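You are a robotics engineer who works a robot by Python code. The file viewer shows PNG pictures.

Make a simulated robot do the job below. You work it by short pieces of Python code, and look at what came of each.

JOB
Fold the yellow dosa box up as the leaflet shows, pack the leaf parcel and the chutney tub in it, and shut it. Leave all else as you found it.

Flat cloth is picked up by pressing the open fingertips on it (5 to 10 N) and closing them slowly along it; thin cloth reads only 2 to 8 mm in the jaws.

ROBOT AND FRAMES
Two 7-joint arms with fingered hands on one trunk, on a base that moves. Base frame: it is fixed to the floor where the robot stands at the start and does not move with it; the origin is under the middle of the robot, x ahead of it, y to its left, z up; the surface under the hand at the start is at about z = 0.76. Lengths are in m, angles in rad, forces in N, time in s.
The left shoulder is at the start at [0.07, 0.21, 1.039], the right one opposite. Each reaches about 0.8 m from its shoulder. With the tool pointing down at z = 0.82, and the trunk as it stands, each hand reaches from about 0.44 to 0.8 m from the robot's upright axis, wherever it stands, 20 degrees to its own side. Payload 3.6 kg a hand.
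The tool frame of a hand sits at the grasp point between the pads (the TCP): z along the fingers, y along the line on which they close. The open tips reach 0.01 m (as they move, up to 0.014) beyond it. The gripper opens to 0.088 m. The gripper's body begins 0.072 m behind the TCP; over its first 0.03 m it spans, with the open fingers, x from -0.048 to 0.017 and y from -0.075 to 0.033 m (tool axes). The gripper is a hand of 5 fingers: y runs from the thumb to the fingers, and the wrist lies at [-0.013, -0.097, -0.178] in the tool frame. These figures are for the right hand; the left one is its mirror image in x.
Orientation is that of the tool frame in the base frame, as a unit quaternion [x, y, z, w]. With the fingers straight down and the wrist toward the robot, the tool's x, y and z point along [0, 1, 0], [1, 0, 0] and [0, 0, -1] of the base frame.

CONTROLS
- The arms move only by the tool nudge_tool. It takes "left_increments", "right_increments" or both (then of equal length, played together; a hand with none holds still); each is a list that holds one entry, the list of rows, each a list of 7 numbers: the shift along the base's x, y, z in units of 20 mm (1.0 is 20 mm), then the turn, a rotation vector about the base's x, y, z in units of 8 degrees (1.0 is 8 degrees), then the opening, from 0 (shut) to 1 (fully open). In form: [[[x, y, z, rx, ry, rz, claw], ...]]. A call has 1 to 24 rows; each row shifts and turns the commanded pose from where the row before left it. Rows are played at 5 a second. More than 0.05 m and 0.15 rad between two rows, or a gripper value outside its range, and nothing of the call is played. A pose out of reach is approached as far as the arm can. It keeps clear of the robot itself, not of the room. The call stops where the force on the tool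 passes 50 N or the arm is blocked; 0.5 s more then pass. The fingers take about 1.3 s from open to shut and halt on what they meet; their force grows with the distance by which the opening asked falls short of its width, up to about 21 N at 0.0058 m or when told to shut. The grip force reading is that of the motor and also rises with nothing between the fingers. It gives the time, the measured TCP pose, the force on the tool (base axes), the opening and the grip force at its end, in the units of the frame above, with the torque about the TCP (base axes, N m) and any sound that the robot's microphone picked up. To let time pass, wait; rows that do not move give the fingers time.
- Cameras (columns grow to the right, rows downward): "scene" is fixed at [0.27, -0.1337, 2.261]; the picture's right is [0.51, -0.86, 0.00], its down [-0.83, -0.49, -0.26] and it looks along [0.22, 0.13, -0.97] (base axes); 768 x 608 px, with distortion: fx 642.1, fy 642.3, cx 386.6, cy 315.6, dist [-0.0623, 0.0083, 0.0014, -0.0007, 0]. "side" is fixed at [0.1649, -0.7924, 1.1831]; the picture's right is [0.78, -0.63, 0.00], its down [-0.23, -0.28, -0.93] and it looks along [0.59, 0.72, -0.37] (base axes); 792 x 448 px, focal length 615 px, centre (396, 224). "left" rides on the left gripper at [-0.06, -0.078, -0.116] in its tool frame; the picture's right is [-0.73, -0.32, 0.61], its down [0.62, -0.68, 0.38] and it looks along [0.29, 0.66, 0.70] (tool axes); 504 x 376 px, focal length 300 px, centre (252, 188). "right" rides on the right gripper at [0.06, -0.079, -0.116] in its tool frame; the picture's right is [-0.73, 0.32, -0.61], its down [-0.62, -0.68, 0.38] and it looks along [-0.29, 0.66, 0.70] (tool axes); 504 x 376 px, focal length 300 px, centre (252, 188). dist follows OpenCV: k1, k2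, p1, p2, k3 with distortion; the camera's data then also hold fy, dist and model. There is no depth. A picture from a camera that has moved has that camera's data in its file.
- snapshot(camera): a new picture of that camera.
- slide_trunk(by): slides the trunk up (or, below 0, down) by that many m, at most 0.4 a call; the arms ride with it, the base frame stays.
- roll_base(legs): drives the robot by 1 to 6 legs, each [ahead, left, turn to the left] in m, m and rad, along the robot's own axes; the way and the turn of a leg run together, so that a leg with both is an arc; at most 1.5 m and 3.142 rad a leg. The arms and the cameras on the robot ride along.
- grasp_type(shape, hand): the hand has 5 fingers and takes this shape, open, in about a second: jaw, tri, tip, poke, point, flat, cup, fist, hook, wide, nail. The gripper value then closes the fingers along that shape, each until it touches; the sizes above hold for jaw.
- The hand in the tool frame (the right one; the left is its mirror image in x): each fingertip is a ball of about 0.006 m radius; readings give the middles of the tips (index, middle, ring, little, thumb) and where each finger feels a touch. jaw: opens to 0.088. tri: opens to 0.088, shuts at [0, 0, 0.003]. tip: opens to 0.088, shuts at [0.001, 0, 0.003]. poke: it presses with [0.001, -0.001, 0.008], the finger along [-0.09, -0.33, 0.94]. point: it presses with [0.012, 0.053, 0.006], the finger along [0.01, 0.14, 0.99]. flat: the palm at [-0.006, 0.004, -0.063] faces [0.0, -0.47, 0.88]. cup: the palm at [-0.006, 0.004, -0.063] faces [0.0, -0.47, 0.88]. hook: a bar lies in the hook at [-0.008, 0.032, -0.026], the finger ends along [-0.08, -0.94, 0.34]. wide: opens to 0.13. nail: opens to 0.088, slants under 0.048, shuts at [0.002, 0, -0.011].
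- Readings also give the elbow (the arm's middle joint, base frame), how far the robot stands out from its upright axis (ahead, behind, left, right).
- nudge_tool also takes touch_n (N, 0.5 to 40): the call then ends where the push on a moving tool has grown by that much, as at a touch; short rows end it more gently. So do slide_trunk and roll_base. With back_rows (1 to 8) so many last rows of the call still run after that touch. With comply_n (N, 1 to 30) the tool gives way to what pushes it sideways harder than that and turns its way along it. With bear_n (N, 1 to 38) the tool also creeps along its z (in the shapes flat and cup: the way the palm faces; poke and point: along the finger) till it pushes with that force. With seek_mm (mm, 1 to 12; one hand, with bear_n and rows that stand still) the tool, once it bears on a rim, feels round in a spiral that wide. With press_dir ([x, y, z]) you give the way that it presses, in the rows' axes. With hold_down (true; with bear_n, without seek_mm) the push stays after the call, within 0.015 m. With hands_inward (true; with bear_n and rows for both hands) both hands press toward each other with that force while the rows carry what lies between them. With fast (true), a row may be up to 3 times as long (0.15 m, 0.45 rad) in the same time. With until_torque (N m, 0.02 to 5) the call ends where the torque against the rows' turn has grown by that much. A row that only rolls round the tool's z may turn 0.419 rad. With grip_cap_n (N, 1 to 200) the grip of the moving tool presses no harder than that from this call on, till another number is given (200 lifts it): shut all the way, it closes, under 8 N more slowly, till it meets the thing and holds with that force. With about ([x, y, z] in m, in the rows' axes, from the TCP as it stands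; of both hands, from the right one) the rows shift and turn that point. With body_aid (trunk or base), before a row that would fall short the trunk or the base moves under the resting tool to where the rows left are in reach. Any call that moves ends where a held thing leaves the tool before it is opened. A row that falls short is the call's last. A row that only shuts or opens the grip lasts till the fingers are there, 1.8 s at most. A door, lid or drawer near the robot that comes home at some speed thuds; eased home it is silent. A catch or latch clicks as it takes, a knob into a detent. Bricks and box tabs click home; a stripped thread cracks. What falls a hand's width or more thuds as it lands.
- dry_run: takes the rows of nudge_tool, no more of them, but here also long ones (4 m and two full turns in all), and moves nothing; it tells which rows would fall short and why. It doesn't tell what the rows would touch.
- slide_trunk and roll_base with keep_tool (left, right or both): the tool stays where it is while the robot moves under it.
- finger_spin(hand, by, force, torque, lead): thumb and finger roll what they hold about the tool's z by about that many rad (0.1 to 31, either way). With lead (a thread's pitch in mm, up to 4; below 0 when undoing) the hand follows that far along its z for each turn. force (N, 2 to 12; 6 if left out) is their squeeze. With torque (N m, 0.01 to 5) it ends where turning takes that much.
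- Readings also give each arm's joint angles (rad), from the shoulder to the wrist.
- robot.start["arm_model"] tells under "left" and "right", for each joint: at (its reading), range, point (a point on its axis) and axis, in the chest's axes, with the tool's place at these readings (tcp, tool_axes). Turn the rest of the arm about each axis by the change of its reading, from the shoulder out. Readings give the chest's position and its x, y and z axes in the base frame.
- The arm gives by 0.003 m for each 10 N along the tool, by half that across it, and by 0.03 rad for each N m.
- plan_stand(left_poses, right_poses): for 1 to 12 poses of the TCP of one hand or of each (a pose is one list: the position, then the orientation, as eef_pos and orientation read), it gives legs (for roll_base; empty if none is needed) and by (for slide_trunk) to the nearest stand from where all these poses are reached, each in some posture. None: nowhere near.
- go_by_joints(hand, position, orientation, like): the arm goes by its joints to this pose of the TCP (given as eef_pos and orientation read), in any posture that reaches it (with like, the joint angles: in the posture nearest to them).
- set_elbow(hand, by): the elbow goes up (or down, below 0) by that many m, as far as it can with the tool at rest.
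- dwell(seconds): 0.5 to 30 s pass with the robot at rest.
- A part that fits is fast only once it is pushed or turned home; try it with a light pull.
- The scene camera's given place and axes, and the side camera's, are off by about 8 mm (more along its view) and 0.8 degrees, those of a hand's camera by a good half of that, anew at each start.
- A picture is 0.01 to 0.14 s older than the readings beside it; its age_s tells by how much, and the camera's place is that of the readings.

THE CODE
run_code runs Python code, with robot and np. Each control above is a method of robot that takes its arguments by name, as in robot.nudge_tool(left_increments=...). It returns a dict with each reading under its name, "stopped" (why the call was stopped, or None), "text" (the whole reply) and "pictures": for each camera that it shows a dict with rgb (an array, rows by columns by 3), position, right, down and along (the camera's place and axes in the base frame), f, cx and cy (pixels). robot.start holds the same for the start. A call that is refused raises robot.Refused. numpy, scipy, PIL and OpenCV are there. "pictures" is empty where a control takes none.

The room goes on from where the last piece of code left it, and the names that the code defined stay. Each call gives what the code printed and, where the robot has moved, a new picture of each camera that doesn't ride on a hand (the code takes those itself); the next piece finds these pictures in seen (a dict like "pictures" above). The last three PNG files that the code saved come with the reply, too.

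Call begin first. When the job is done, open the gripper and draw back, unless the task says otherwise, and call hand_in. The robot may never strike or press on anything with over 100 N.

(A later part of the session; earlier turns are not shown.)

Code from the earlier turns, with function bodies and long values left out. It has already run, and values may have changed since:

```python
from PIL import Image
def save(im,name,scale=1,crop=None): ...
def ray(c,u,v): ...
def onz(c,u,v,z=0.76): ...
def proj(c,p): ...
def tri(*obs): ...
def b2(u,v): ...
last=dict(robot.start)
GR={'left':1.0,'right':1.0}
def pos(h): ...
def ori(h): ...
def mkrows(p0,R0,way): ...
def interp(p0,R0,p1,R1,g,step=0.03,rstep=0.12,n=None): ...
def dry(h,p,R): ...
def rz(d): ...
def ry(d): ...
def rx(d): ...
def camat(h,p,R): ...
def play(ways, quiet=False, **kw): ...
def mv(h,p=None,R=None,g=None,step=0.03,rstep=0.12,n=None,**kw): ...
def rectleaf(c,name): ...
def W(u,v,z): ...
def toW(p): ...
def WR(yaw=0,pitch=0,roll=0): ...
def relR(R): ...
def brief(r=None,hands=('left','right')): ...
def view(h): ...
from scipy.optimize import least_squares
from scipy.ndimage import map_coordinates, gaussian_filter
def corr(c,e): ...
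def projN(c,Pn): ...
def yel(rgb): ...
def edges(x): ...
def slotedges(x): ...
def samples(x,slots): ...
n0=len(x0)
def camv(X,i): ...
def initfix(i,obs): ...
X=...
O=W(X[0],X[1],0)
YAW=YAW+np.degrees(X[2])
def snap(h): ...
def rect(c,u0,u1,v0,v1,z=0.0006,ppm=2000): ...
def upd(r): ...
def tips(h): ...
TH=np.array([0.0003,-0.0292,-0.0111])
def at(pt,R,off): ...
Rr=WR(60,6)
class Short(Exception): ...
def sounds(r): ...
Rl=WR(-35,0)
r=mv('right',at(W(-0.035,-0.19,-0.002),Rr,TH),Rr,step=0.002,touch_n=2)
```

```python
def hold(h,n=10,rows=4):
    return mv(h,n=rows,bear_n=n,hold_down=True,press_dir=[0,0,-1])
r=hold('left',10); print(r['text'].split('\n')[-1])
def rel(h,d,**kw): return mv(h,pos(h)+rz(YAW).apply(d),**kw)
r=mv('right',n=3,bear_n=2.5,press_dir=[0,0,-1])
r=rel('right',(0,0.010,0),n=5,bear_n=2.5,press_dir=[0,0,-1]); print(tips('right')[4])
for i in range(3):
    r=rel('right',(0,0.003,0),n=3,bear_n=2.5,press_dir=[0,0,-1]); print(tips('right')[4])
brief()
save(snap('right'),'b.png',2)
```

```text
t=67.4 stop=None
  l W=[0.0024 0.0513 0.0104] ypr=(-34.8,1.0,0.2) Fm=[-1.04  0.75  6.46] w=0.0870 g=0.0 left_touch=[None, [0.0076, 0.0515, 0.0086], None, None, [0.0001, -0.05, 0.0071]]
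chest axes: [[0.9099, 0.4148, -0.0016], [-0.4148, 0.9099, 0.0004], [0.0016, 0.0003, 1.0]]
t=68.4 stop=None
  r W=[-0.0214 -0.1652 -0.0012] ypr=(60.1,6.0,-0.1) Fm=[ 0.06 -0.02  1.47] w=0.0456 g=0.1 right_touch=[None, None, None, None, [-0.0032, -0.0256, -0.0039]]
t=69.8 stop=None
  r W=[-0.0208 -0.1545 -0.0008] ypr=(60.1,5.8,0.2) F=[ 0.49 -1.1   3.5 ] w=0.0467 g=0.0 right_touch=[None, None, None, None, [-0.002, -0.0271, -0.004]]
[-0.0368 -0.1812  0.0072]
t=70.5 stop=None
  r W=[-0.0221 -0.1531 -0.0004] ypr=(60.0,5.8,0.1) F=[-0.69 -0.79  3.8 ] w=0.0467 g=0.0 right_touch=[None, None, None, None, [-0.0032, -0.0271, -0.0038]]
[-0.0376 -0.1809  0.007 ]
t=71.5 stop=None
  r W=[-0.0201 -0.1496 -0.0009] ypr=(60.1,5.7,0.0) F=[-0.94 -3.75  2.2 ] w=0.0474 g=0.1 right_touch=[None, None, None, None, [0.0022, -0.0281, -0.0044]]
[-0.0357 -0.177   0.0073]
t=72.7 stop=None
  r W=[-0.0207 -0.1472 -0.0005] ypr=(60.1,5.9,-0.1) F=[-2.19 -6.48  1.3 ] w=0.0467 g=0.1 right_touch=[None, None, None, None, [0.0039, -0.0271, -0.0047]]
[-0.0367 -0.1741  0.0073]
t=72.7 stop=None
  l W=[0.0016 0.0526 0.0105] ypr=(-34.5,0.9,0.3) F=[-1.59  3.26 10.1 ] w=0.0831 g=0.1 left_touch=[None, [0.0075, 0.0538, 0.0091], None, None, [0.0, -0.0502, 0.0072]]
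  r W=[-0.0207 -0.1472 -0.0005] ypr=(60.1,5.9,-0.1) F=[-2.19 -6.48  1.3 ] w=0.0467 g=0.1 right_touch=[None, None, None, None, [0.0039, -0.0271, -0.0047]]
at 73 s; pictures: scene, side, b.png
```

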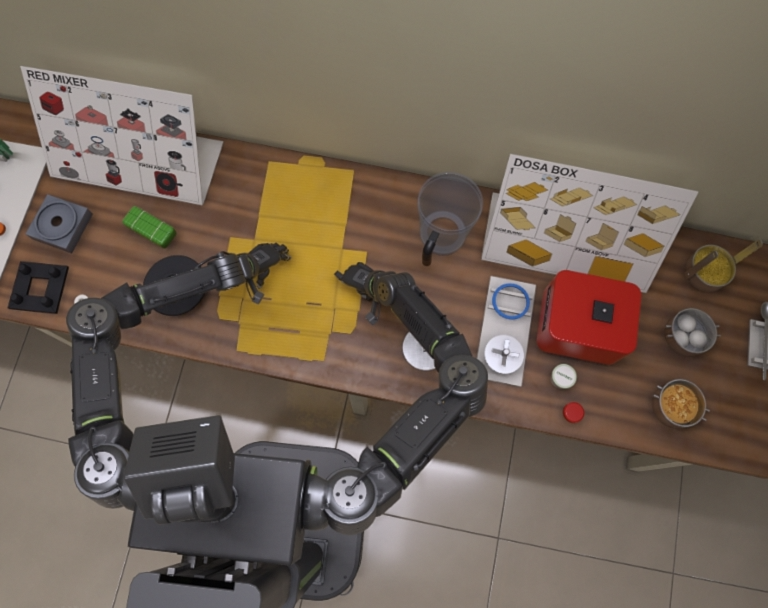

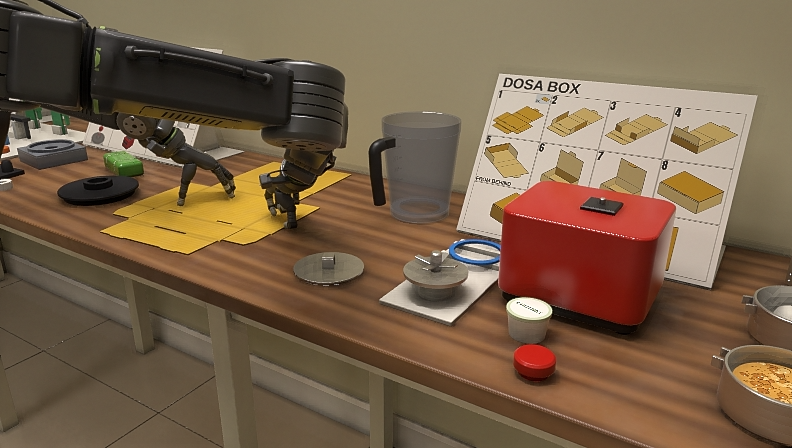

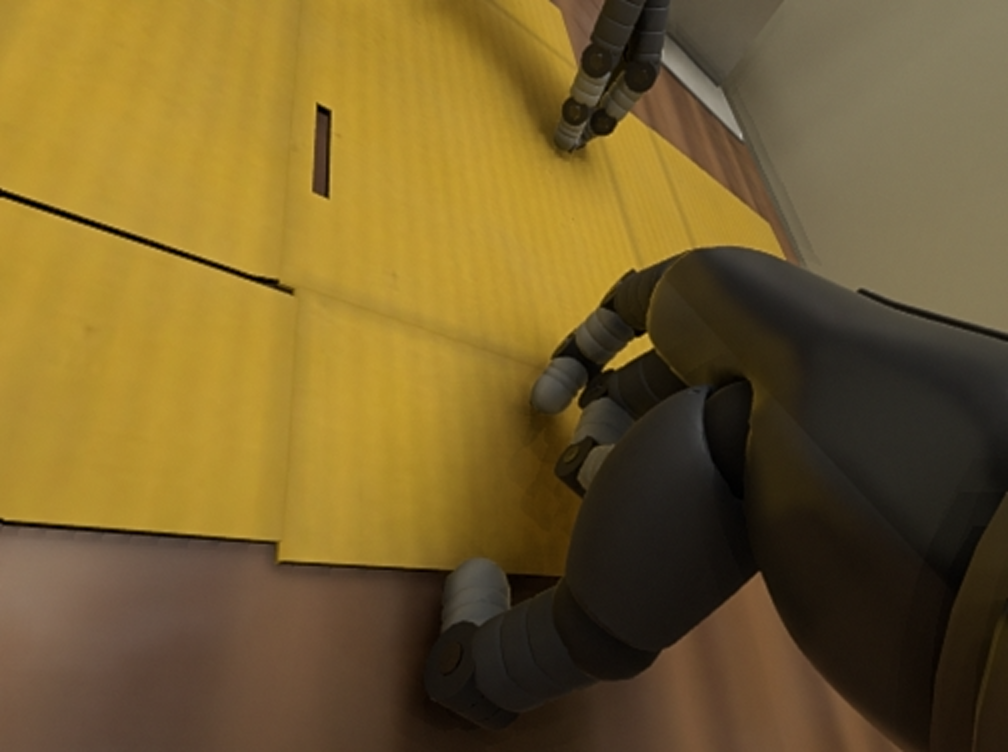

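```python
r=rel('right',(0,0.001,0.004),n=6); print(tips('right')[4])
save(snap('right'),'a.png',2)
r=rel('right',(0,0.001,0.005),n=5); print(tips('right')[4])
brief()
save(snap('right'),'b.png',2)
save(snap('side'),'c.png',4,(150,150,370,270))
```

```text
t=74.5 stop=None
  r W=[-0.0217 -0.1479  0.001 ] ypr=(60.1,5.8,0.0) F=[-3.29 -6.96 -1.1 ] w=0.0467 g=0.0 right_touch=[None, None, None, None, [0.0062, -0.0284, -0.0045]]
[-0.038  -0.1747  0.009 ]
t=76.1 stop=None
  r W=[-0.0217 -0.145   0.0057] ypr=(60.1,5.9,-0.1) F=[-2.03 -5.89 -0.8 ] w=0.0461 g=0.1 right_touch=[None, None, None, None, [0.0056, -0.027, -0.0049]]
[-0.0369 -0.1715  0.0136]
t=76.1 stop=None
  l W=[0.0042 0.0512 0.0108] ypr=(-34.5,1.2,0.5) F=[2.13 2.98 9.4 ] w=0.0788 g=0.1 left_touch=[None, [0.0071, 0.053, 0.0095], None, None, [-0.0009, -0.0492, 0.0072]]
  r W=[-0.0217 -0.145   0.0057] ypr=(60.1,5.9,-0.1) F=[-2.03 -5.89 -0.8 ] w=0.0461 g=0.1 right_touch=[None, None, None, None, [0.0056, -0.027, -0.0049]]
at 77 s; pictures: scene, side, a.png, b.png, c.png
```

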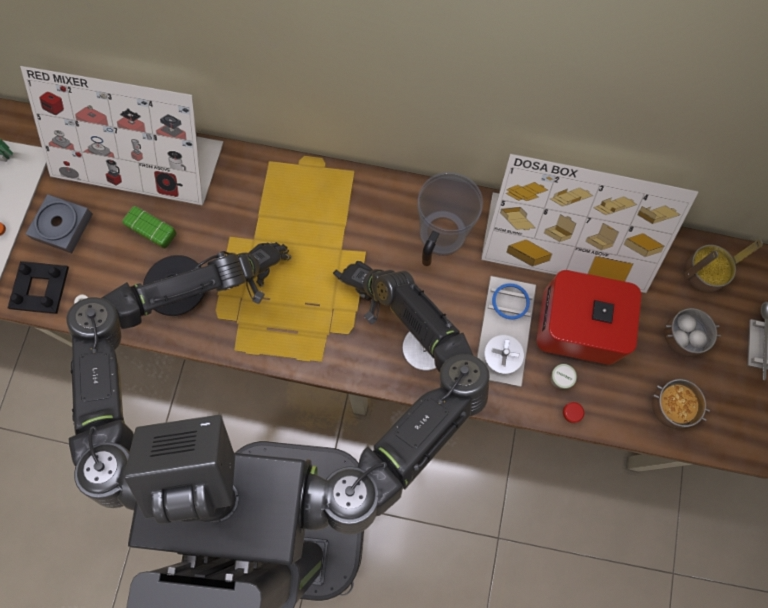

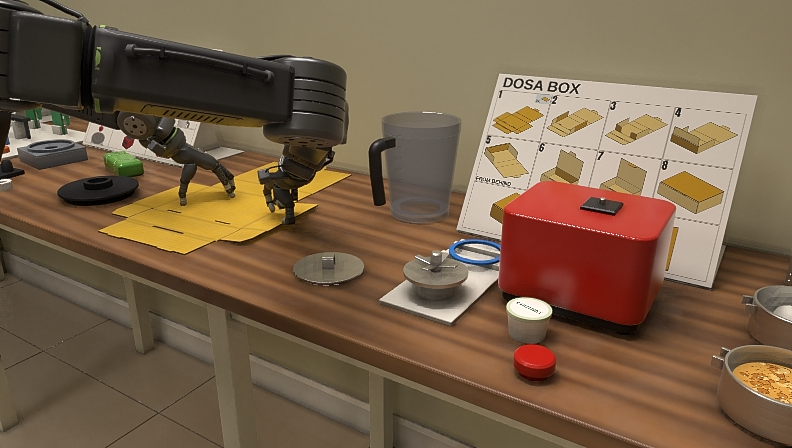

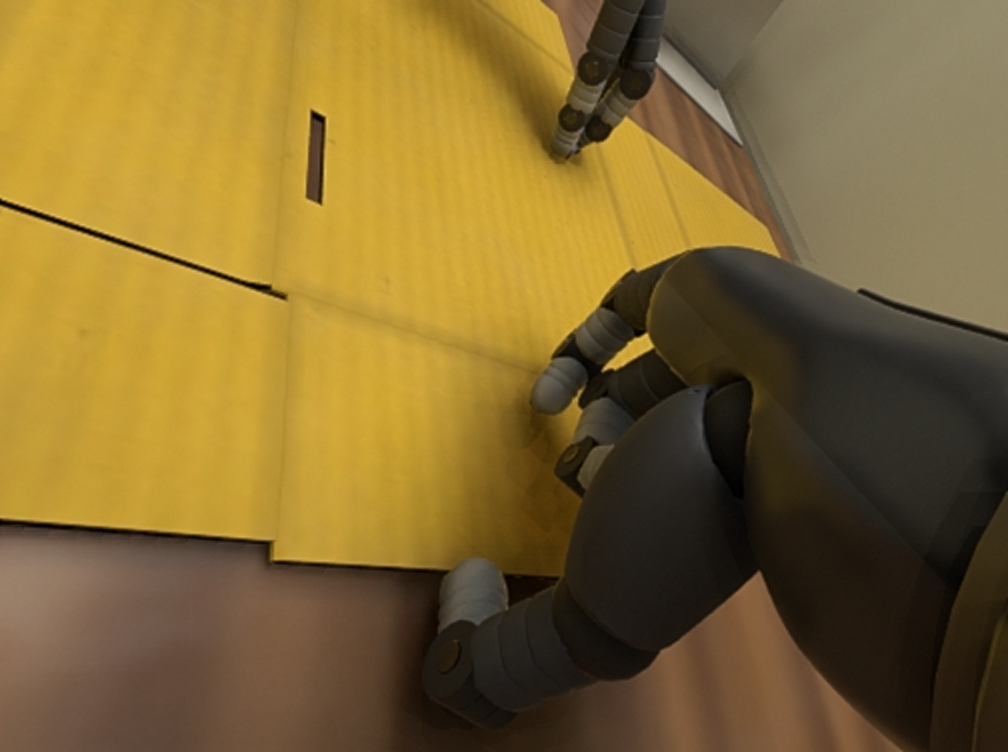

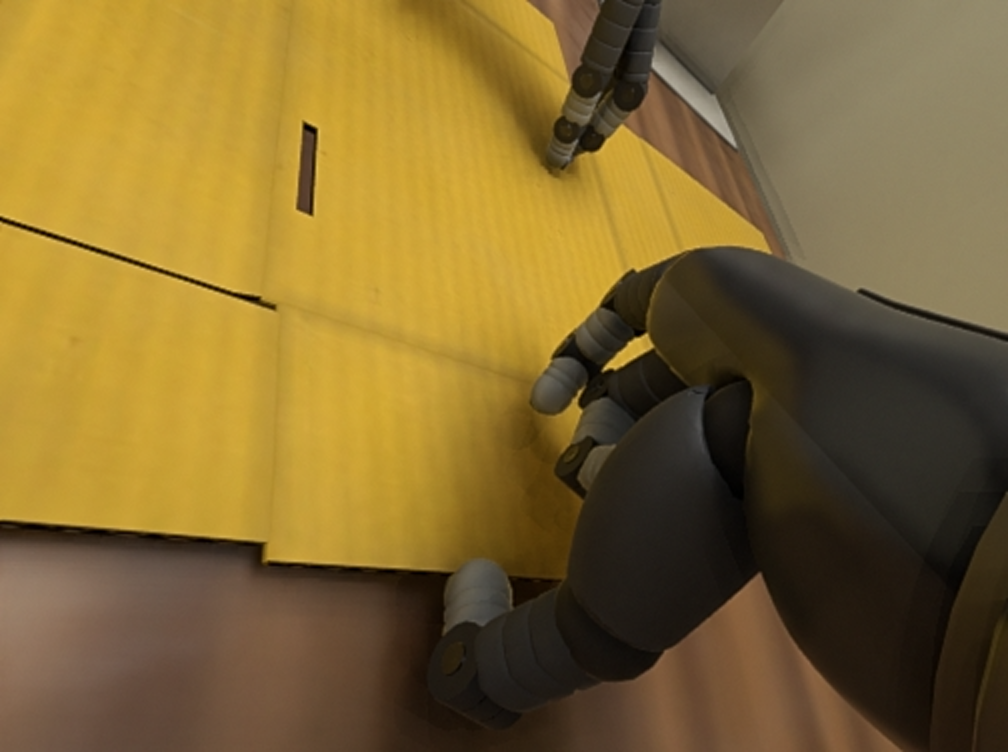

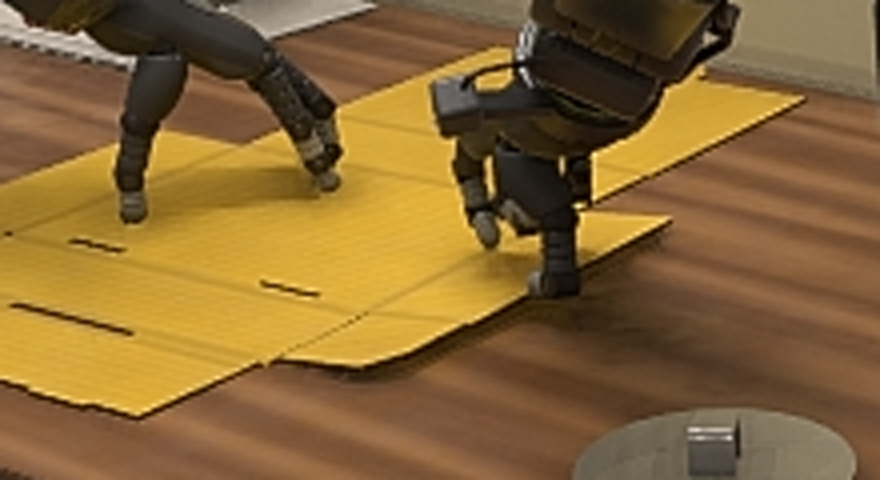

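```python
NOT=np.array([0.0056,-0.027,-0.0049])
cp=toW(pos('right')+ori('right').apply(NOT)); print(cp)
hv=cp[1]+np.sqrt(0.063**2-(cp[2]-.0015)**2); a0=np.degrees(np.arcsin((cp[2]-.0015)/.063)); print(hv,a0)
def arcpt(u,hv,s,a,r,off=0,hz=0.0015):
    a=np.radians(a); return W(u,hv+s*(r*np.cos(a)+off*np.sin(a)),hz+r*np.sin(a)-off*np.cos(a))
way=[(at(arcpt(cp[0],hv,-1,a,0.063),Rr,NOT),Rr,0.53) for a in np.linspace(a0,45,12)[1:]]
r=play({'right':way+[way[-1]]*3})
save(snap('side'),'a.png',4,(150,150,370,270))
save(snap('right'),'b.png',2)
```

```text
[-0.0402 -0.166   0.0078]
-0.10327476320183407 5.751896358489376
t=81.9 stop=None
  r W=[-0.0198 -0.1241  0.0469] ypr=(60.1,6.1,0.1) Fm=[ 0.13  0.09 -0.1 ] w=0.0464 g=0.0
at 82 s; pictures: scene, side, a.png, b.png
```

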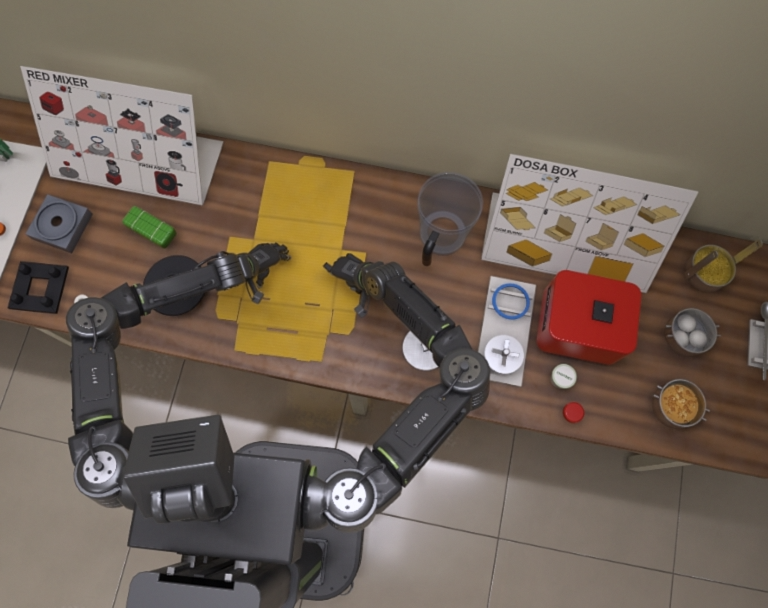

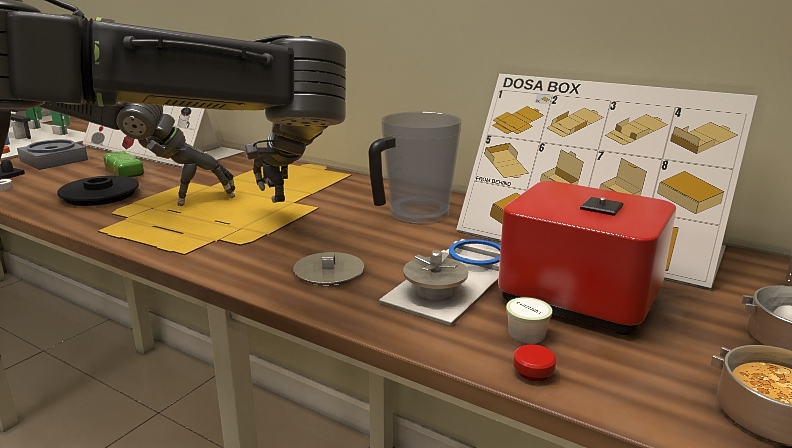

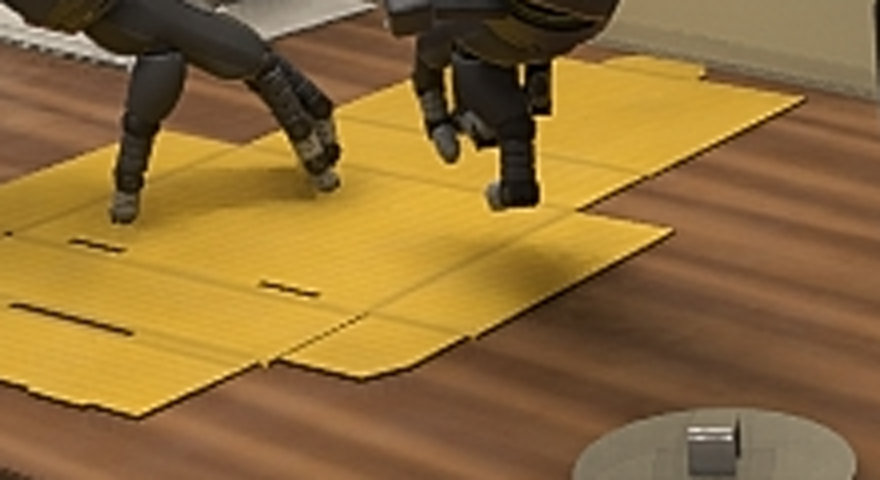

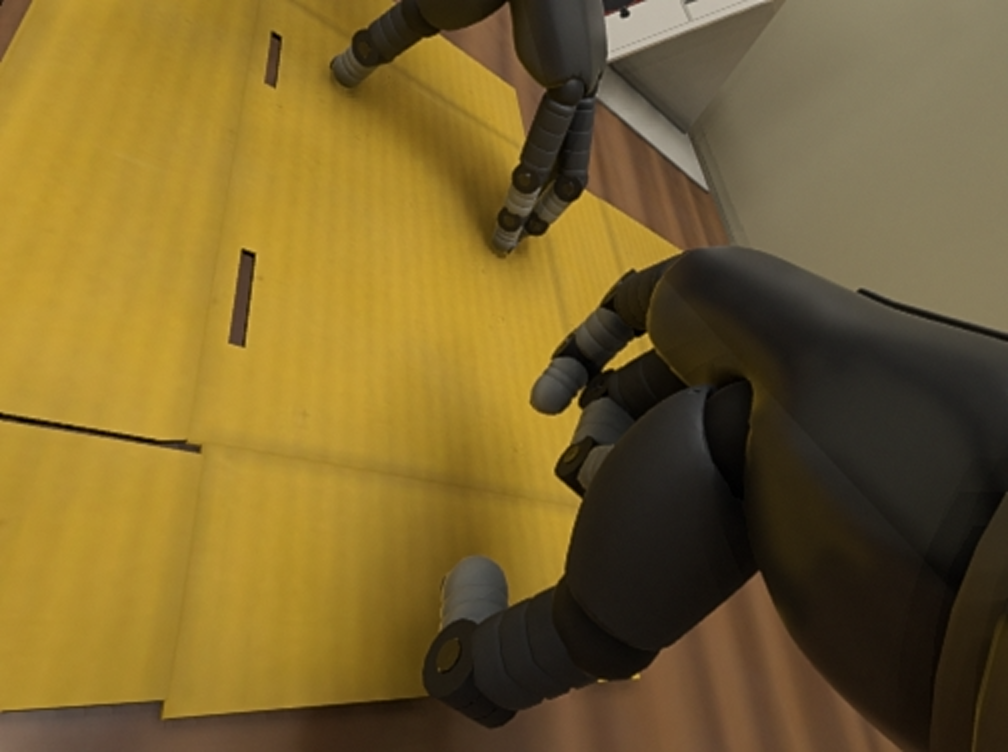

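```python
rel('left',(0,0,0.03))
mv('left',W(-0.02,0.05,0.10),WR(-45,0),g=0.0,n=6)
mv('right',W(-0.04,-0.17,0.12),WR(60,6))
XB=X[:n0].copy(); XB[:3]=0
def fitpose(cams,keep=None,rads=(10,6,3,2),init=(0,0,0),useslots=True):
    xb=XB.copy(); xb[:3]=init
    Ys=[gaussian_filter(yel(c['rgb']),0.6) for c in cams]
    for it,rad in enumerate(rads):
        slots=useslots and rad<=4
        Pn,Nn=samples(xb,slots);obs=[]
        x00=xb.copy();x00[:3]=0;Pl=toW(samples(x00,slots)[0])
        for c,Yi in zip(cams,Ys):
            uv=projN(c,Pn);T=np.cross([0,0,1],Nn);tt=projN(c,Pn+T*.002)-uv;nn=np.c_[tt[:,1],-tt[:,0]];nn/=np.linalg.norm(nn,axis=1)[:,None]
            nn*=np.sign(np.sum(nn*(projN(c,Pn+Nn*.002)-uv),1))[:,None];Hh,Ww=Yi.shape;ts=np.arange(-rad,rad+.01,.25);o=[]
            for j in range(len(Pn)):
                if keep and not keep(*Pl[j,:2]):continue
                if (Pn[j]-c['position'])@c['along']<0.02: continue
                if not(rad+2<uv[j,0]<Ww-rad-2 and rad+2<uv[j,1]<Hh-rad-2):continue
                if j>=120 and c['f']>500:continue
                q=uv[j]+ts[:,None]*nn[j];pr=map_coordinates(Yi,[q[:,1],q[:,0]],order=1);g=-np.gradient(pr);k=g.argmax()
                if k in(0,len(ts)-1) or pr[:k].max()<80 or pr[:k].max()-pr[k:].min()<40:continue
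                if j<120 and c['rgb'][int(q[-1,1]),int(q[-1,0]),0]<60:continue
                wv=np.clip(g-g[k]*.5,0,None);t=(wv*ts).sum()/wv.sum();o.append((j,*(uv[j]+t*nn[j]),*nn[j]))
            obs.append(np.array(o).reshape(-1,5))
        def f(e):
            x=xb.copy();x[:3]=e;Pn,_=samples(x,slots)
            return np.concatenate([np.sum((projN(c,Pn[o[:,0].astype(int)])-o[:,1:3])*o[:,3:5],1) for c,o in zip(cams,obs) if len(o)])
        s=least_squares(f,xb[:3],loss='cauchy',f_scale=0.7,x_scale=0.001);xb[:3]=s.x
    print('fit',xb[:2],np.degrees(xb[2]),[len(o) for o in obs],'med',np.median(np.abs(s.fun)).round(2))
    return xb[:3]
def setframe(e):
    global O,YAW
    O=W(e[0],e[1],0);YAW+=np.degrees(e[2]);print('frame',O,YAW)
O0,YAW0=O.copy(),YAW
e=fitpose([snap('scene')],rads=(8,5,3,2))
e=fitpose([snap('scene'),snap('left'),snap('right')],init=e,rads=(5,3,2)); setframe(e)
```

```text
t=82.8 stop=None
  l W=[0.0011 0.0518 0.0374] ypr=(-34.5,0.4,0.4) F=[0.12 0.5  0.7 ] w=0.0830 g=0.1
t=84.6 stop=None
  l W=[-0.0208  0.0507  0.0973] ypr=(-45.2,-0.4,-0.2) F=[-0.31 -0.19  0.2 ] w=0.0384 g=0.0
t=86.0 stop=None
  r W=[-0.0383 -0.1702  0.1213] ypr=(59.9,6.2,-0.3) F=[ 0.24 -0.44 -0.4 ] w=0.0464 g=0.0
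fit [0.0019 0.0053] -1.7850040202961814 [107] med 0.05
fit [0.0024 0.0051] -1.8071391855115795 [108, 91, 125] med 0.41
frame [0.6409 0.3206 0.76  ] 22.73719726305221
at 86 s; pictures: scene, side
```

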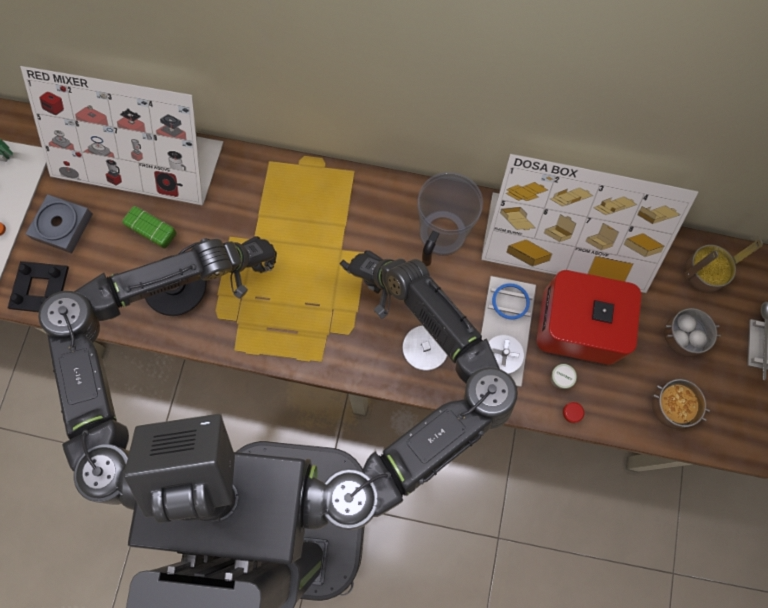

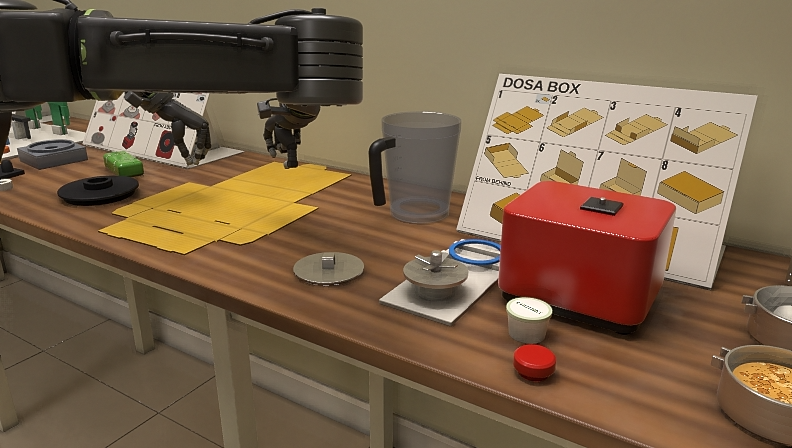

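```python
sc=snap('scene');sd=snap('side')
p,e=tri((sc,427,260),(sd,376,146)); print('handle',toW(p),e)
p,e=tri((sc,450,202),(sd,421,119)); print('jug top',toW(p),e)
Rl=WR(-45,0)
mv('left',W(-0.035,0.04,0.02),Rl)
mv('left',W(-0.035,0.04,0.0),Rl,step=0.002,touch_n=3)
hold('left',18,6)
Rr=WR(80,5)
mv('right',at(W(-0.05,-0.186,0.05),Rr,TH),Rr)
mv('right',at(W(-0.05,-0.186,0.016),Rr,TH),Rr)
r=mv('right',at(W(-0.05,-0.186,0.0),Rr,TH),Rr,step=0.002,touch_n=2); print(tips('right'))
r=mv('right',n=3,bear_n=2.5,press_dir=[0,0,-1])
for i in range(5):
    r=rel('right',(0,0.003,0),n=3,bear_n=2.5,press_dir=[0,0,-1]); print(tips('right')[4])
    if rz(-YAW).apply(last['right_force'])[1]<-5: break
brief()
save(snap('right'),'b.png',2)
```

```text
handle [ 0.0229 -0.3303  0.1554] [array([ 3.1, -1.7]), array([-4.5,  1.2])]
jug top [ 0.1541 -0.3603  0.1825] [array([ 0.2, -0.1]), array([-0.3,  0.1])]
t=87.2 stop=None
  l W=[-0.0338  0.0391  0.0204] ypr=(-44.9,0.2,0.0) F=[ 0.38 -0.38  0.1 ] w=0.0001 g=20.7
t=89.2 stop=stopped in row 8 (left hand): the force on the tool changed by as much as was asked; the commanded pose now lies on the row's line, as far along as the tool got
  l W=[-0.0336  0.0414  0.0133] ypr=(-44.9,0.2,0.1) F=[-0.13 -0.05  0.9 ] w=0.0001 g=21.3
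t=91.0 stop=None
  l W=[-0.0319  0.0405  0.0111] ypr=(-44.9,0.6,0.3) Fm=[ 1.42 -0.06 14.09] w=0.0001 g=21.0 left_touch=[[-0.0028, 0.0016, 0.0019], [0.0067, -0.001, 0.0043], None, None, None]
t=93.0 stop=None
  r W=[-0.0438 -0.1549  0.0423] ypr=(80.1,5.2,0.1) F=[ 0.44 -0.51 -0.3 ] w=0.0464 g=0.0
t=94.1 stop=None
  r W=[-0.0436 -0.1582  0.008 ] ypr=(80.1,4.8,-0.1) F=[-0.18 -0.68 -1.4 ] w=0.0464 g=0.0
t=96.0 stop=stopped in row 7 (right hand): the force on the tool changed by as much as was asked; the commanded pose now lies on the row's line, as far along as the tool got
  r W=[-0.0447 -0.1571 -0.0022] ypr=(80.1,4.7,-0.2) F=[-0.38 -0.38  1.6 ] w=0.0463 g=0.0 right_touch=[None, None, None, None, [-0.0023, -0.0262, -0.0036]]
[[-0.0401 -0.1296  0.0112]
 [-0.0394 -0.1646  0.0373]
 [-0.0258 -0.171   0.0439]
 [-0.0167 -0.1728  0.0492]
 [-0.0505 -0.1877  0.006 ]]
t=97.2 stop=None
  r W=[-0.0435 -0.1554 -0.0014] ypr=(80.0,4.6,-0.3) Fm=[-0.62 -0.54  1.85] w=0.0467 g=0.1 right_touch=[None, None, None, None, [-0.0027, -0.0269, -0.004]]
t=98.4 stop=None
  r W=[-0.044  -0.1531 -0.0015] ypr=(80.1,4.7,-0.2) F=[-0.14 -0.59  1.4 ] w=0.0458 g=0.0 right_touch=[None, None, None, None, [-0.0025, -0.026, -0.0039]]
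[-0.0498 -0.1837  0.0067]
t=99.1 stop=None
  r W=[-0.0432 -0.1523 -0.0016] ypr=(80.1,4.6,-0.1) F=[-0.02 -1.08  3.  ] w=0.0468 g=0.2 right_touch=[None, None, None, None, [-0.002, -0.0272, -0.0041]]
[-0.0489 -0.183   0.0066]
t=100.3 stop=None
  r W=[-0.0433 -0.1467 -0.0023] ypr=(80.1,4.6,-0.2) F=[-0.04 -1.39  2.3 ] w=0.0457 g=0.1 right_touch=[None, None, None, None, [-0.0019, -0.0268, -0.0055]]
[-0.0491 -0.1774  0.0059]
t=101.5 stop=None
  r W=[-0.0441 -0.146  -0.0014] ypr=(80.1,4.7,-0.2) F=[-0.13 -2.12  4.4 ] w=0.0469 g=0.0 right_touch=[None, None, None, None, [-0.0014, -0.0274, -0.0045]]
[-0.0497 -0.1768  0.0067]
t=102.7 stop=None
  r W=[-0.0454 -0.1458 -0.0008] ypr=(80.0,4.7,-0.2) F=[-1.88 -6.8   3.5 ] w=0.0469 g=0.0 right_touch=[None, None, None, None, [0.0008, -0.0273, -0.005]]
[-0.0511 -0.1766  0.0073]
t=102.7 stop=None
  l W=[-0.0322  0.0399  0.0078] ypr=(-45.1,0.4,0.2) F=[ 1.37  0.94 20.3 ] w=0.0001 g=21.0 left_touch=[[-0.0042, -0.0061, 0.0036], None, [0.0195, 0.0001, 0.0061], None, None]
  r W=[-0.0454 -0.1458 -0.0008] ypr=(80.0,4.7,-0.2) F=[-1.88 -6.8   3.5 ] w=0.0469 g=0.0 right_touch=[None, None, None, None, [0.0008, -0.0273, -0.005]]
at 103 s; pictures: scene, side, b.png
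```

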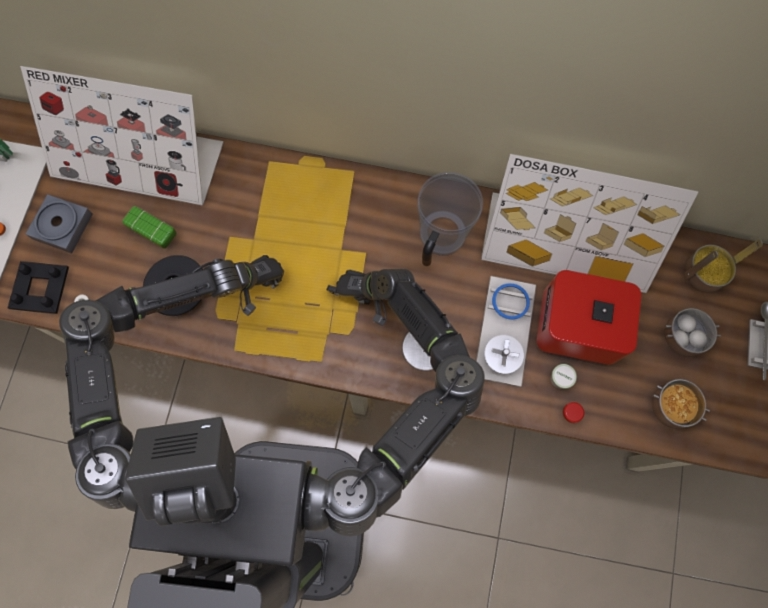

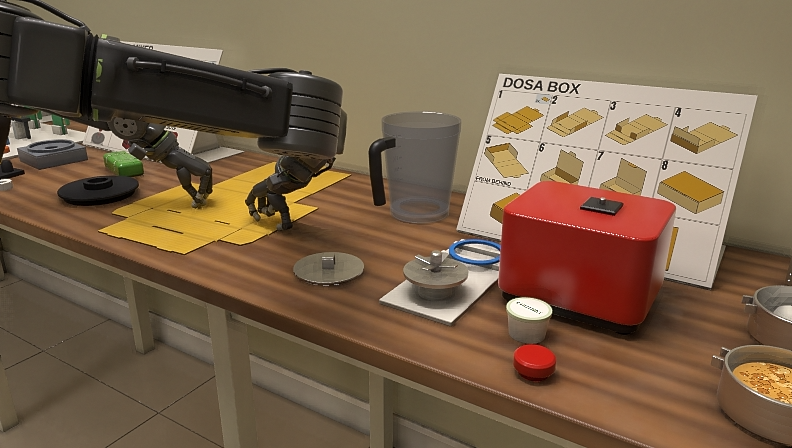

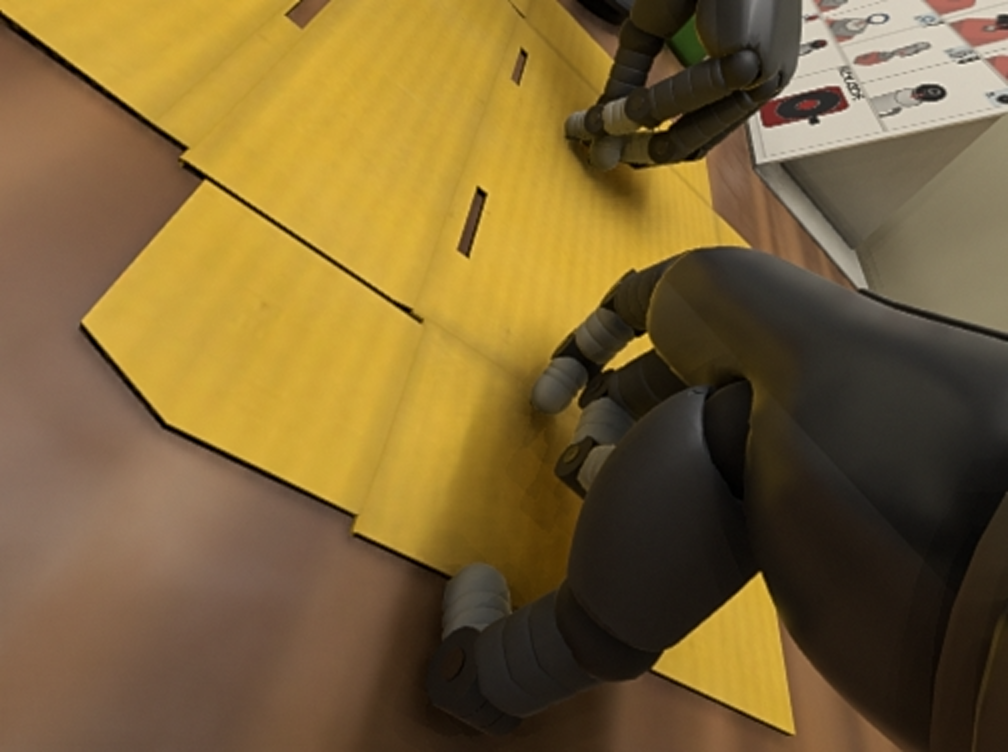

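```python
NOT=np.array([0.0,-0.0272,-0.0048])
def Fw(h): return rz(-YAW).apply(last.get(h+'_mean force',None) or last[h+'_force'])
def liftstep(h,s,da,push=7,hv=0.111,rows=3):
    cp=toW(pos(h)+ori(h).apply(NOT)); a=np.arctan2(cp[2]-.0012,s*cp[1]-hv); am=a+np.radians(da)/2
    rad=np.array([0,s*np.cos(am),np.sin(am)]); tan=np.array([0,-s*np.sin(am),np.cos(am)])
    r=rel(h,tan*0.063*np.radians(da),n=rows,bear_n=push,press_dir=[float(x) for x in rz(YAW).apply(-rad)],quiet=True)
    cp=toW(pos(h)+ori(h).apply(NOT)); a=np.arctan2(cp[2]-.0012,s*cp[1]-hv); rr=np.hypot(cp[2]-.0012,s*cp[1]-hv); F=Fw(h)
    rad=np.array([0,s*np.cos(a),np.sin(a)]); tan=np.array([0,-s*np.sin(a),np.cos(a)])
    print('a=%.1f r=%.4f Frad=%.1f Ftan=%.1f'%(np.degrees(a),rr,F@rad,F@tan),last.get(h+'_touch'),r['stopped'])
    return np.degrees(a),rr,F@rad
for i in range(8):
    a,rr,f=liftstep('right',-1,5)
    if f<2.5 or rr<0.056: break
brief()
save(snap('side'),'a.png',4,(150,150,370,270))
save(snap('right'),'b.png',2)
```

```text
a=4.2 r=0.0606 Frad=7.7 Ftan=-1.4 [None, None, None, None, [0.0046, -0.0275, -0.0046]] None
a=8.2 r=0.0602 Frad=4.8 Ftan=-1.4 [None, None, None, None, [0.0051, -0.0272, -0.0052]] None
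a=13.6 r=0.0587 Frad=4.9 Ftan=-2.5 [None, None, None, None, [0.0045, -0.0275, -0.0054]] None
a=19.9 r=0.0568 Frad=0.5 Ftan=-0.1 None None
t=108.2 stop=None
  l W=[-0.0323  0.0413  0.0068] ypr=(-44.9,0.4,0.3) F=[ 0.1 -0.8 17.4] w=0.0001 g=20.8 left_touch=[[-0.0025, -0.0069, 0.0024], None, [0.0205, -0.0011, 0.0056], None, None]
  r W=[-0.0434 -0.1374  0.018 ] ypr=(79.7,4.7,-0.2) F=[-0.19 -0.46  0.1 ] w=0.0454 g=0.0
at 108 s; pictures: scene, side, a.png, b.png
```

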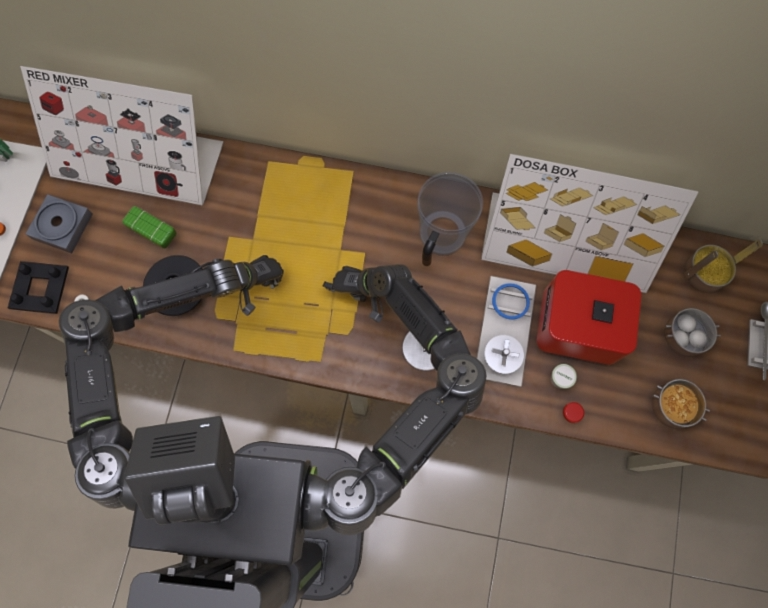

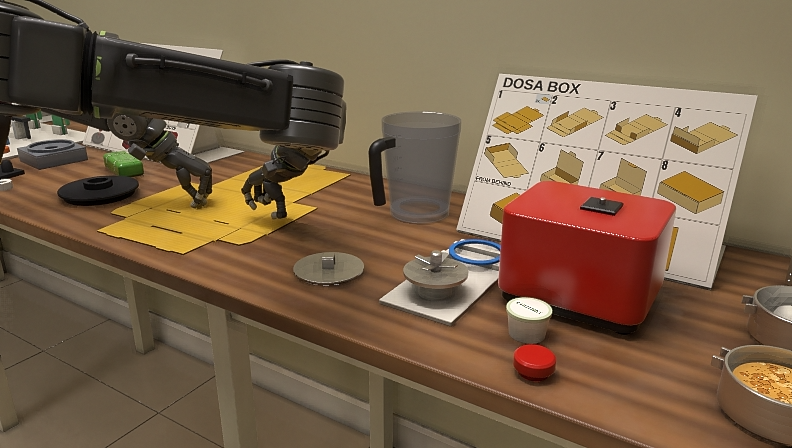

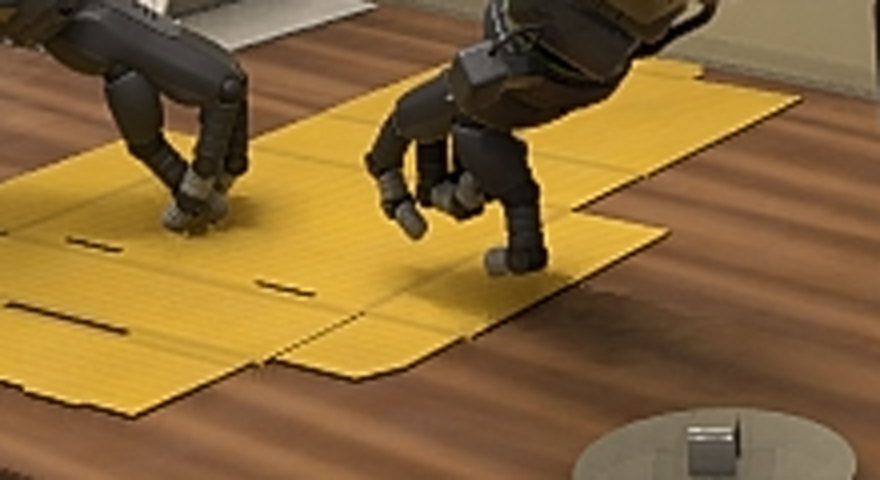

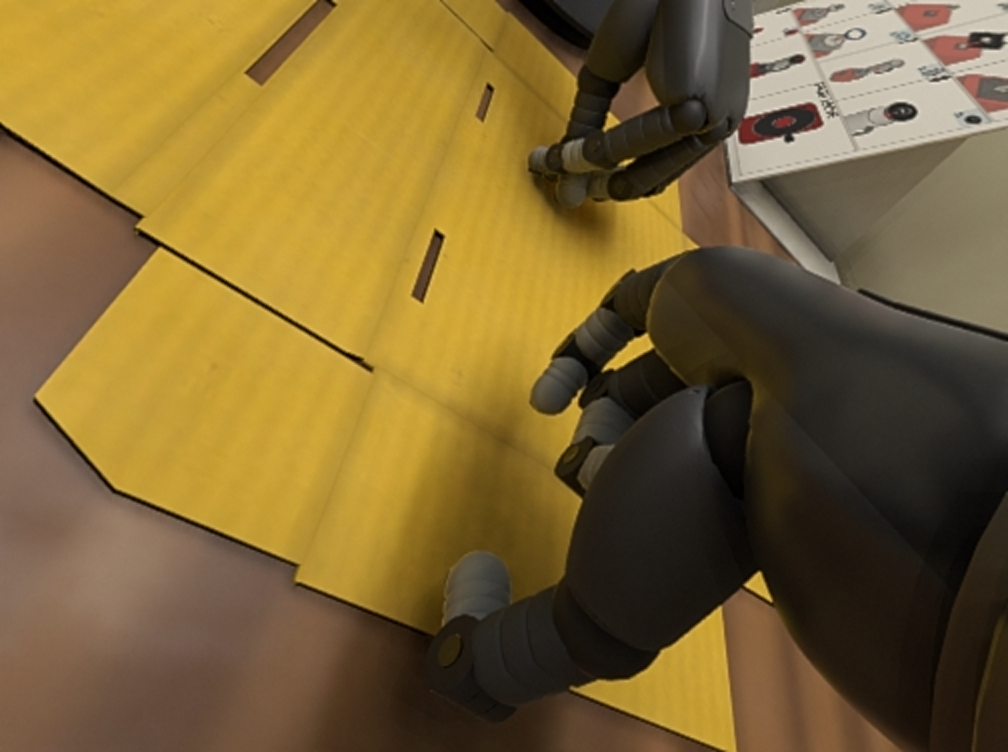

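```python
rel('right',(0,-0.01,0.05)); rel('left',(0,0,0.04))
play({'left':interp(pos('left'),ori('left'),W(-0.12,0.16,0.13),WR(-50,0),1.0,n=8),'right':interp(pos('right'),ori('right'),W(-0.12,-0.16,0.13),WR(50,0),0.53,n=8)})
upd(robot.grasp_type(shape='jaw',hand='right')); GR['right']=1.0
r=upd(robot.roll_base(legs=[[-0.13,0,0]])); brief(); print(r['robot x, y, heading'])
cl,cr,sc=snap('left'),snap('right'),snap('scene')
e=fitpose([sc],rads=(8,5,3,2)); setframe(e)
Image.fromarray(np.hstack([rect(c,-.35,-.05,-.3,.3,z=0,ppm=1000) for c in (cl,cr)]).repeat(1,0)).save('a.png')
Image.fromarray(rect(sc,-.4,.4,-.6,.6,z=0,ppm=1000)).save('b.png')
```

```text
t=109.1 stop=None
  r W=[-0.0439 -0.1479  0.068 ] ypr=(79.6,4.8,-0.3) F=[-0.36 -0.61  0.8 ] w=0.0462 g=0.1
t=110.1 stop=None
  l W=[-0.0338  0.0401  0.0398] ypr=(-44.9,0.2,0.0) F=[ 0.9  0.6 -1. ] w=0.0001 g=20.7
t=113.0 stop=None
  l W=[-0.1203  0.1618  0.1293] ypr=(-50.2,0.1,-0.1) F=[-0.47 -0.35 -0.7 ] w=0.0805 g=0.0
  r W=[-0.1231 -0.1622  0.1315] ypr=(50.2,0.5,-0.0) F=[-0.18  0.08  0.  ] w=0.0462 g=0.1
t=115.6 stop=None
  l W=[-0.2505  0.1583  0.1317] ypr=(-50.2,0.2,0.0) F=[-0.38 -0.38 -0.7 ] w=0.0805 g=0.0
  r W=[-0.2546 -0.1651  0.1324] ypr=(50.2,0.5,-0.0) F=[ 0.63 -0.05  1.4 ] w=0.0802 g=0.1
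[-0.019, 0.0163, 0.427]
fit [-0.001   0.0024] -0.004767117330940699 [119] med 0.07
frame [0.6391 0.3224 0.76  ] 22.73243014572127
at 116 s; pictures: scene, side, a.png, b.png
```

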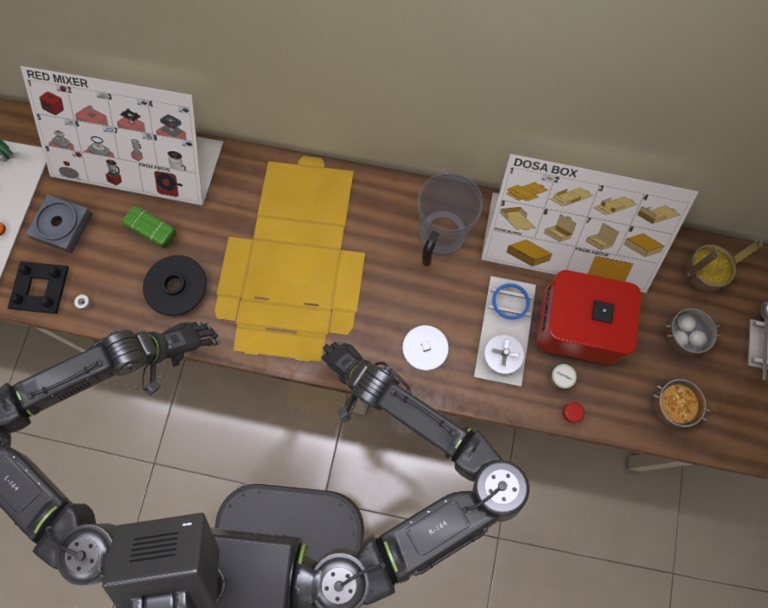

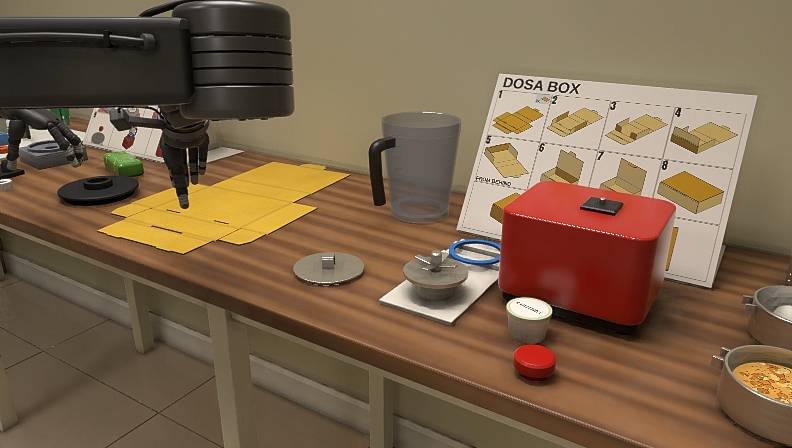

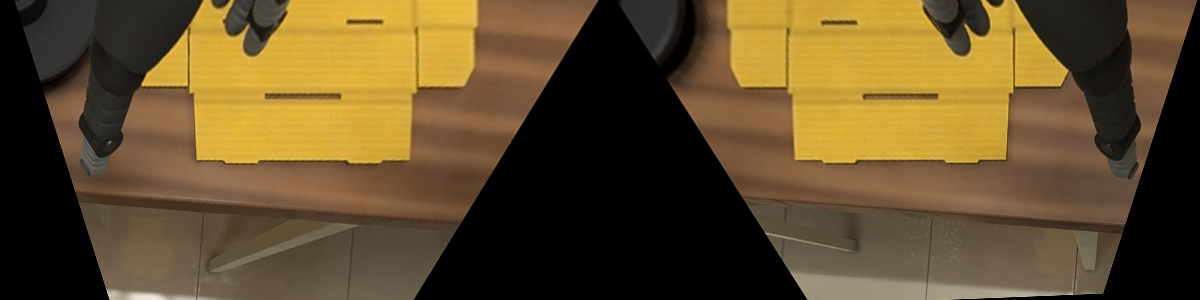

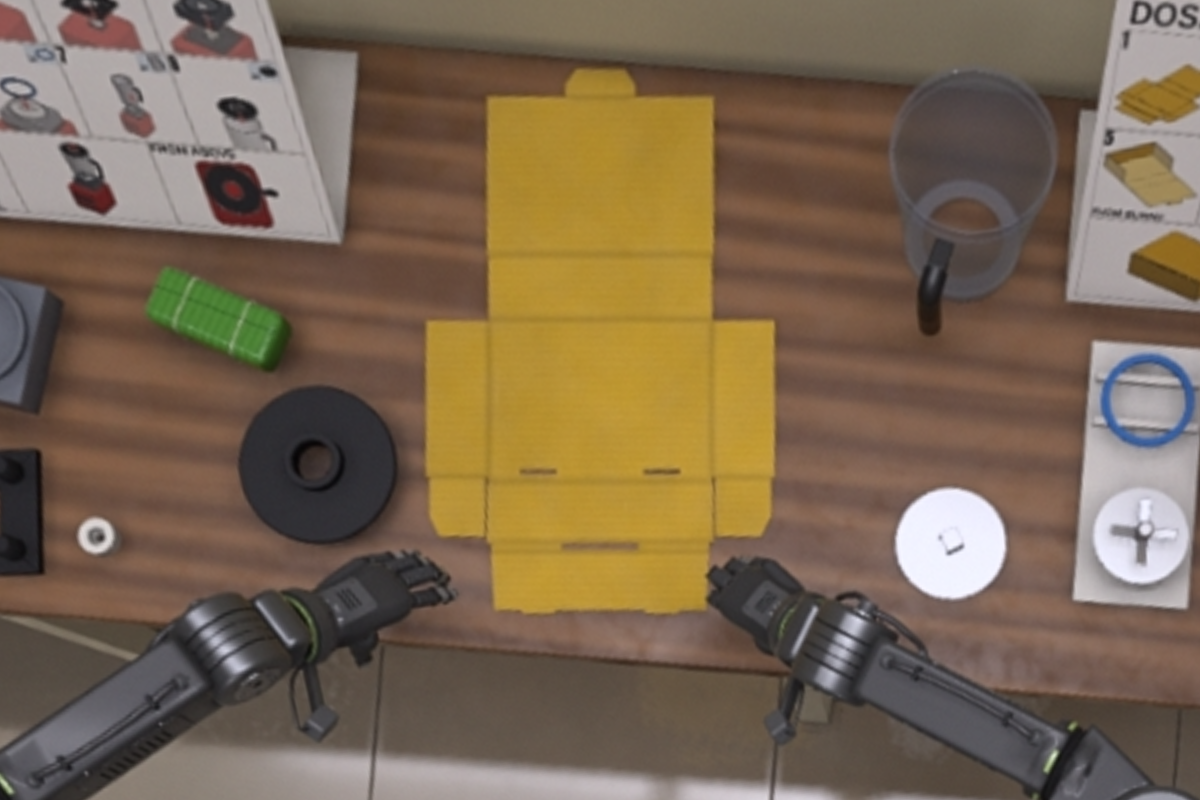

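```python
def both(pl,Rl,pr,Rr,gl=None,gr=None,n=None,step=0.03,rstep=0.12,**kw):
    gl=GR['left'] if gl is None else gl; gr=GR['right'] if gr is None else gr
    n=n or max(len(interp(pos('left'),ori('left'),pl,Rl,gl,step,rstep)),len(interp(pos('right'),ori('right'),pr,Rr,gr,step,rstep)))
    return play({'left':interp(pos('left'),ori('left'),pl,Rl,gl,n=n),'right':interp(pos('right'),ori('right'),pr,Rr,gr,n=n)},**kw)
both(W(0.015,0.075,0.07),WR(-35,0),W(0.015,-0.075,0.07),WR(35,0))
both(W(0.015,0.075,0.018),WR(-35,0),W(0.015,-0.075,0.018),WR(35,0),step=0.015)
both(pos('left'),ori('left'),pos('right'),ori('right'),n=8,bear_n=4,press_dir=[0,0,-1])
def rigidway(h,d,dyaw,n,c=None):
    c=O if c is None else c; p=pos(h);R=ori(h)
    return [(c+rz(dyaw*i/n).apply(p-c)+rz(YAW).apply(np.array(d)*i/n),rz(dyaw*i/n)*R,GR[h]) for i in range(1,n+1)]
r=play({h:rigidway(h,(-0.105,-0.008,0),-2.2,14) for h in('left','right')},bear_n=4,press_dir=[0,0,-1])
e=fitpose([snap('scene')],init=(-0.105,-0.008,np.radians(-2.2)),rads=(8,5,3,2)); setframe(e)
```

```text
>> left hand out of reach, approached as far as the arm can: row 10 (row 10: the arm is stretched; short by 0.015 m and 0.017 rad)
   >> right hand out of reach, approached as far as the arm can: row 10 (row 10: the arm is stretched; short by 0.009 m and 0.0 rad)
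t=120.3 stop=None
  l W=[0.003  0.0789 0.0708] ypr=(-35.8,-0.3,0.1) F=[0.34 0.29 0.2 ] w=0.0805 g=0.1
  r W=[ 0.0094 -0.0767  0.0693] ypr=(35.5,0.1,0.4) F=[ 0.16 -0.39 -0.4 ] w=0.0802 g=0.0
Traceback (most recent call last):
  File "code23", line 6, in <module>
    both(W(0.015,0.075,0.07),WR(-35,0),W(0.015,-0.075,0.07),WR(35,0))
    ~~~~^^^^^^^^^^^^^^^^^^^^^^^^^^^^^^^^^^^^^^^^^^^^^^^^^^^^^^^^^^^^^
  File "code23", line 5, in both
    return play({'left':interp(pos('left'),ori('left'),pl,Rl,gl,n=n),'right':interp(pos('right'),ori('right'),pr,Rr,gr,n=n)},**kw)
  File "code4", line 15, in play
    r=upd(robot.nudge_tool(**a,**kw)); sounds(r)
                                       ~~~~~~^^^
  File "code15", line 6, in sounds
    if 'out of reach' in r['text']: brief(r); raise Short()
                                              ^^^^^^^^^^^^^
Short
at 120 s; pictures: scene, side
```

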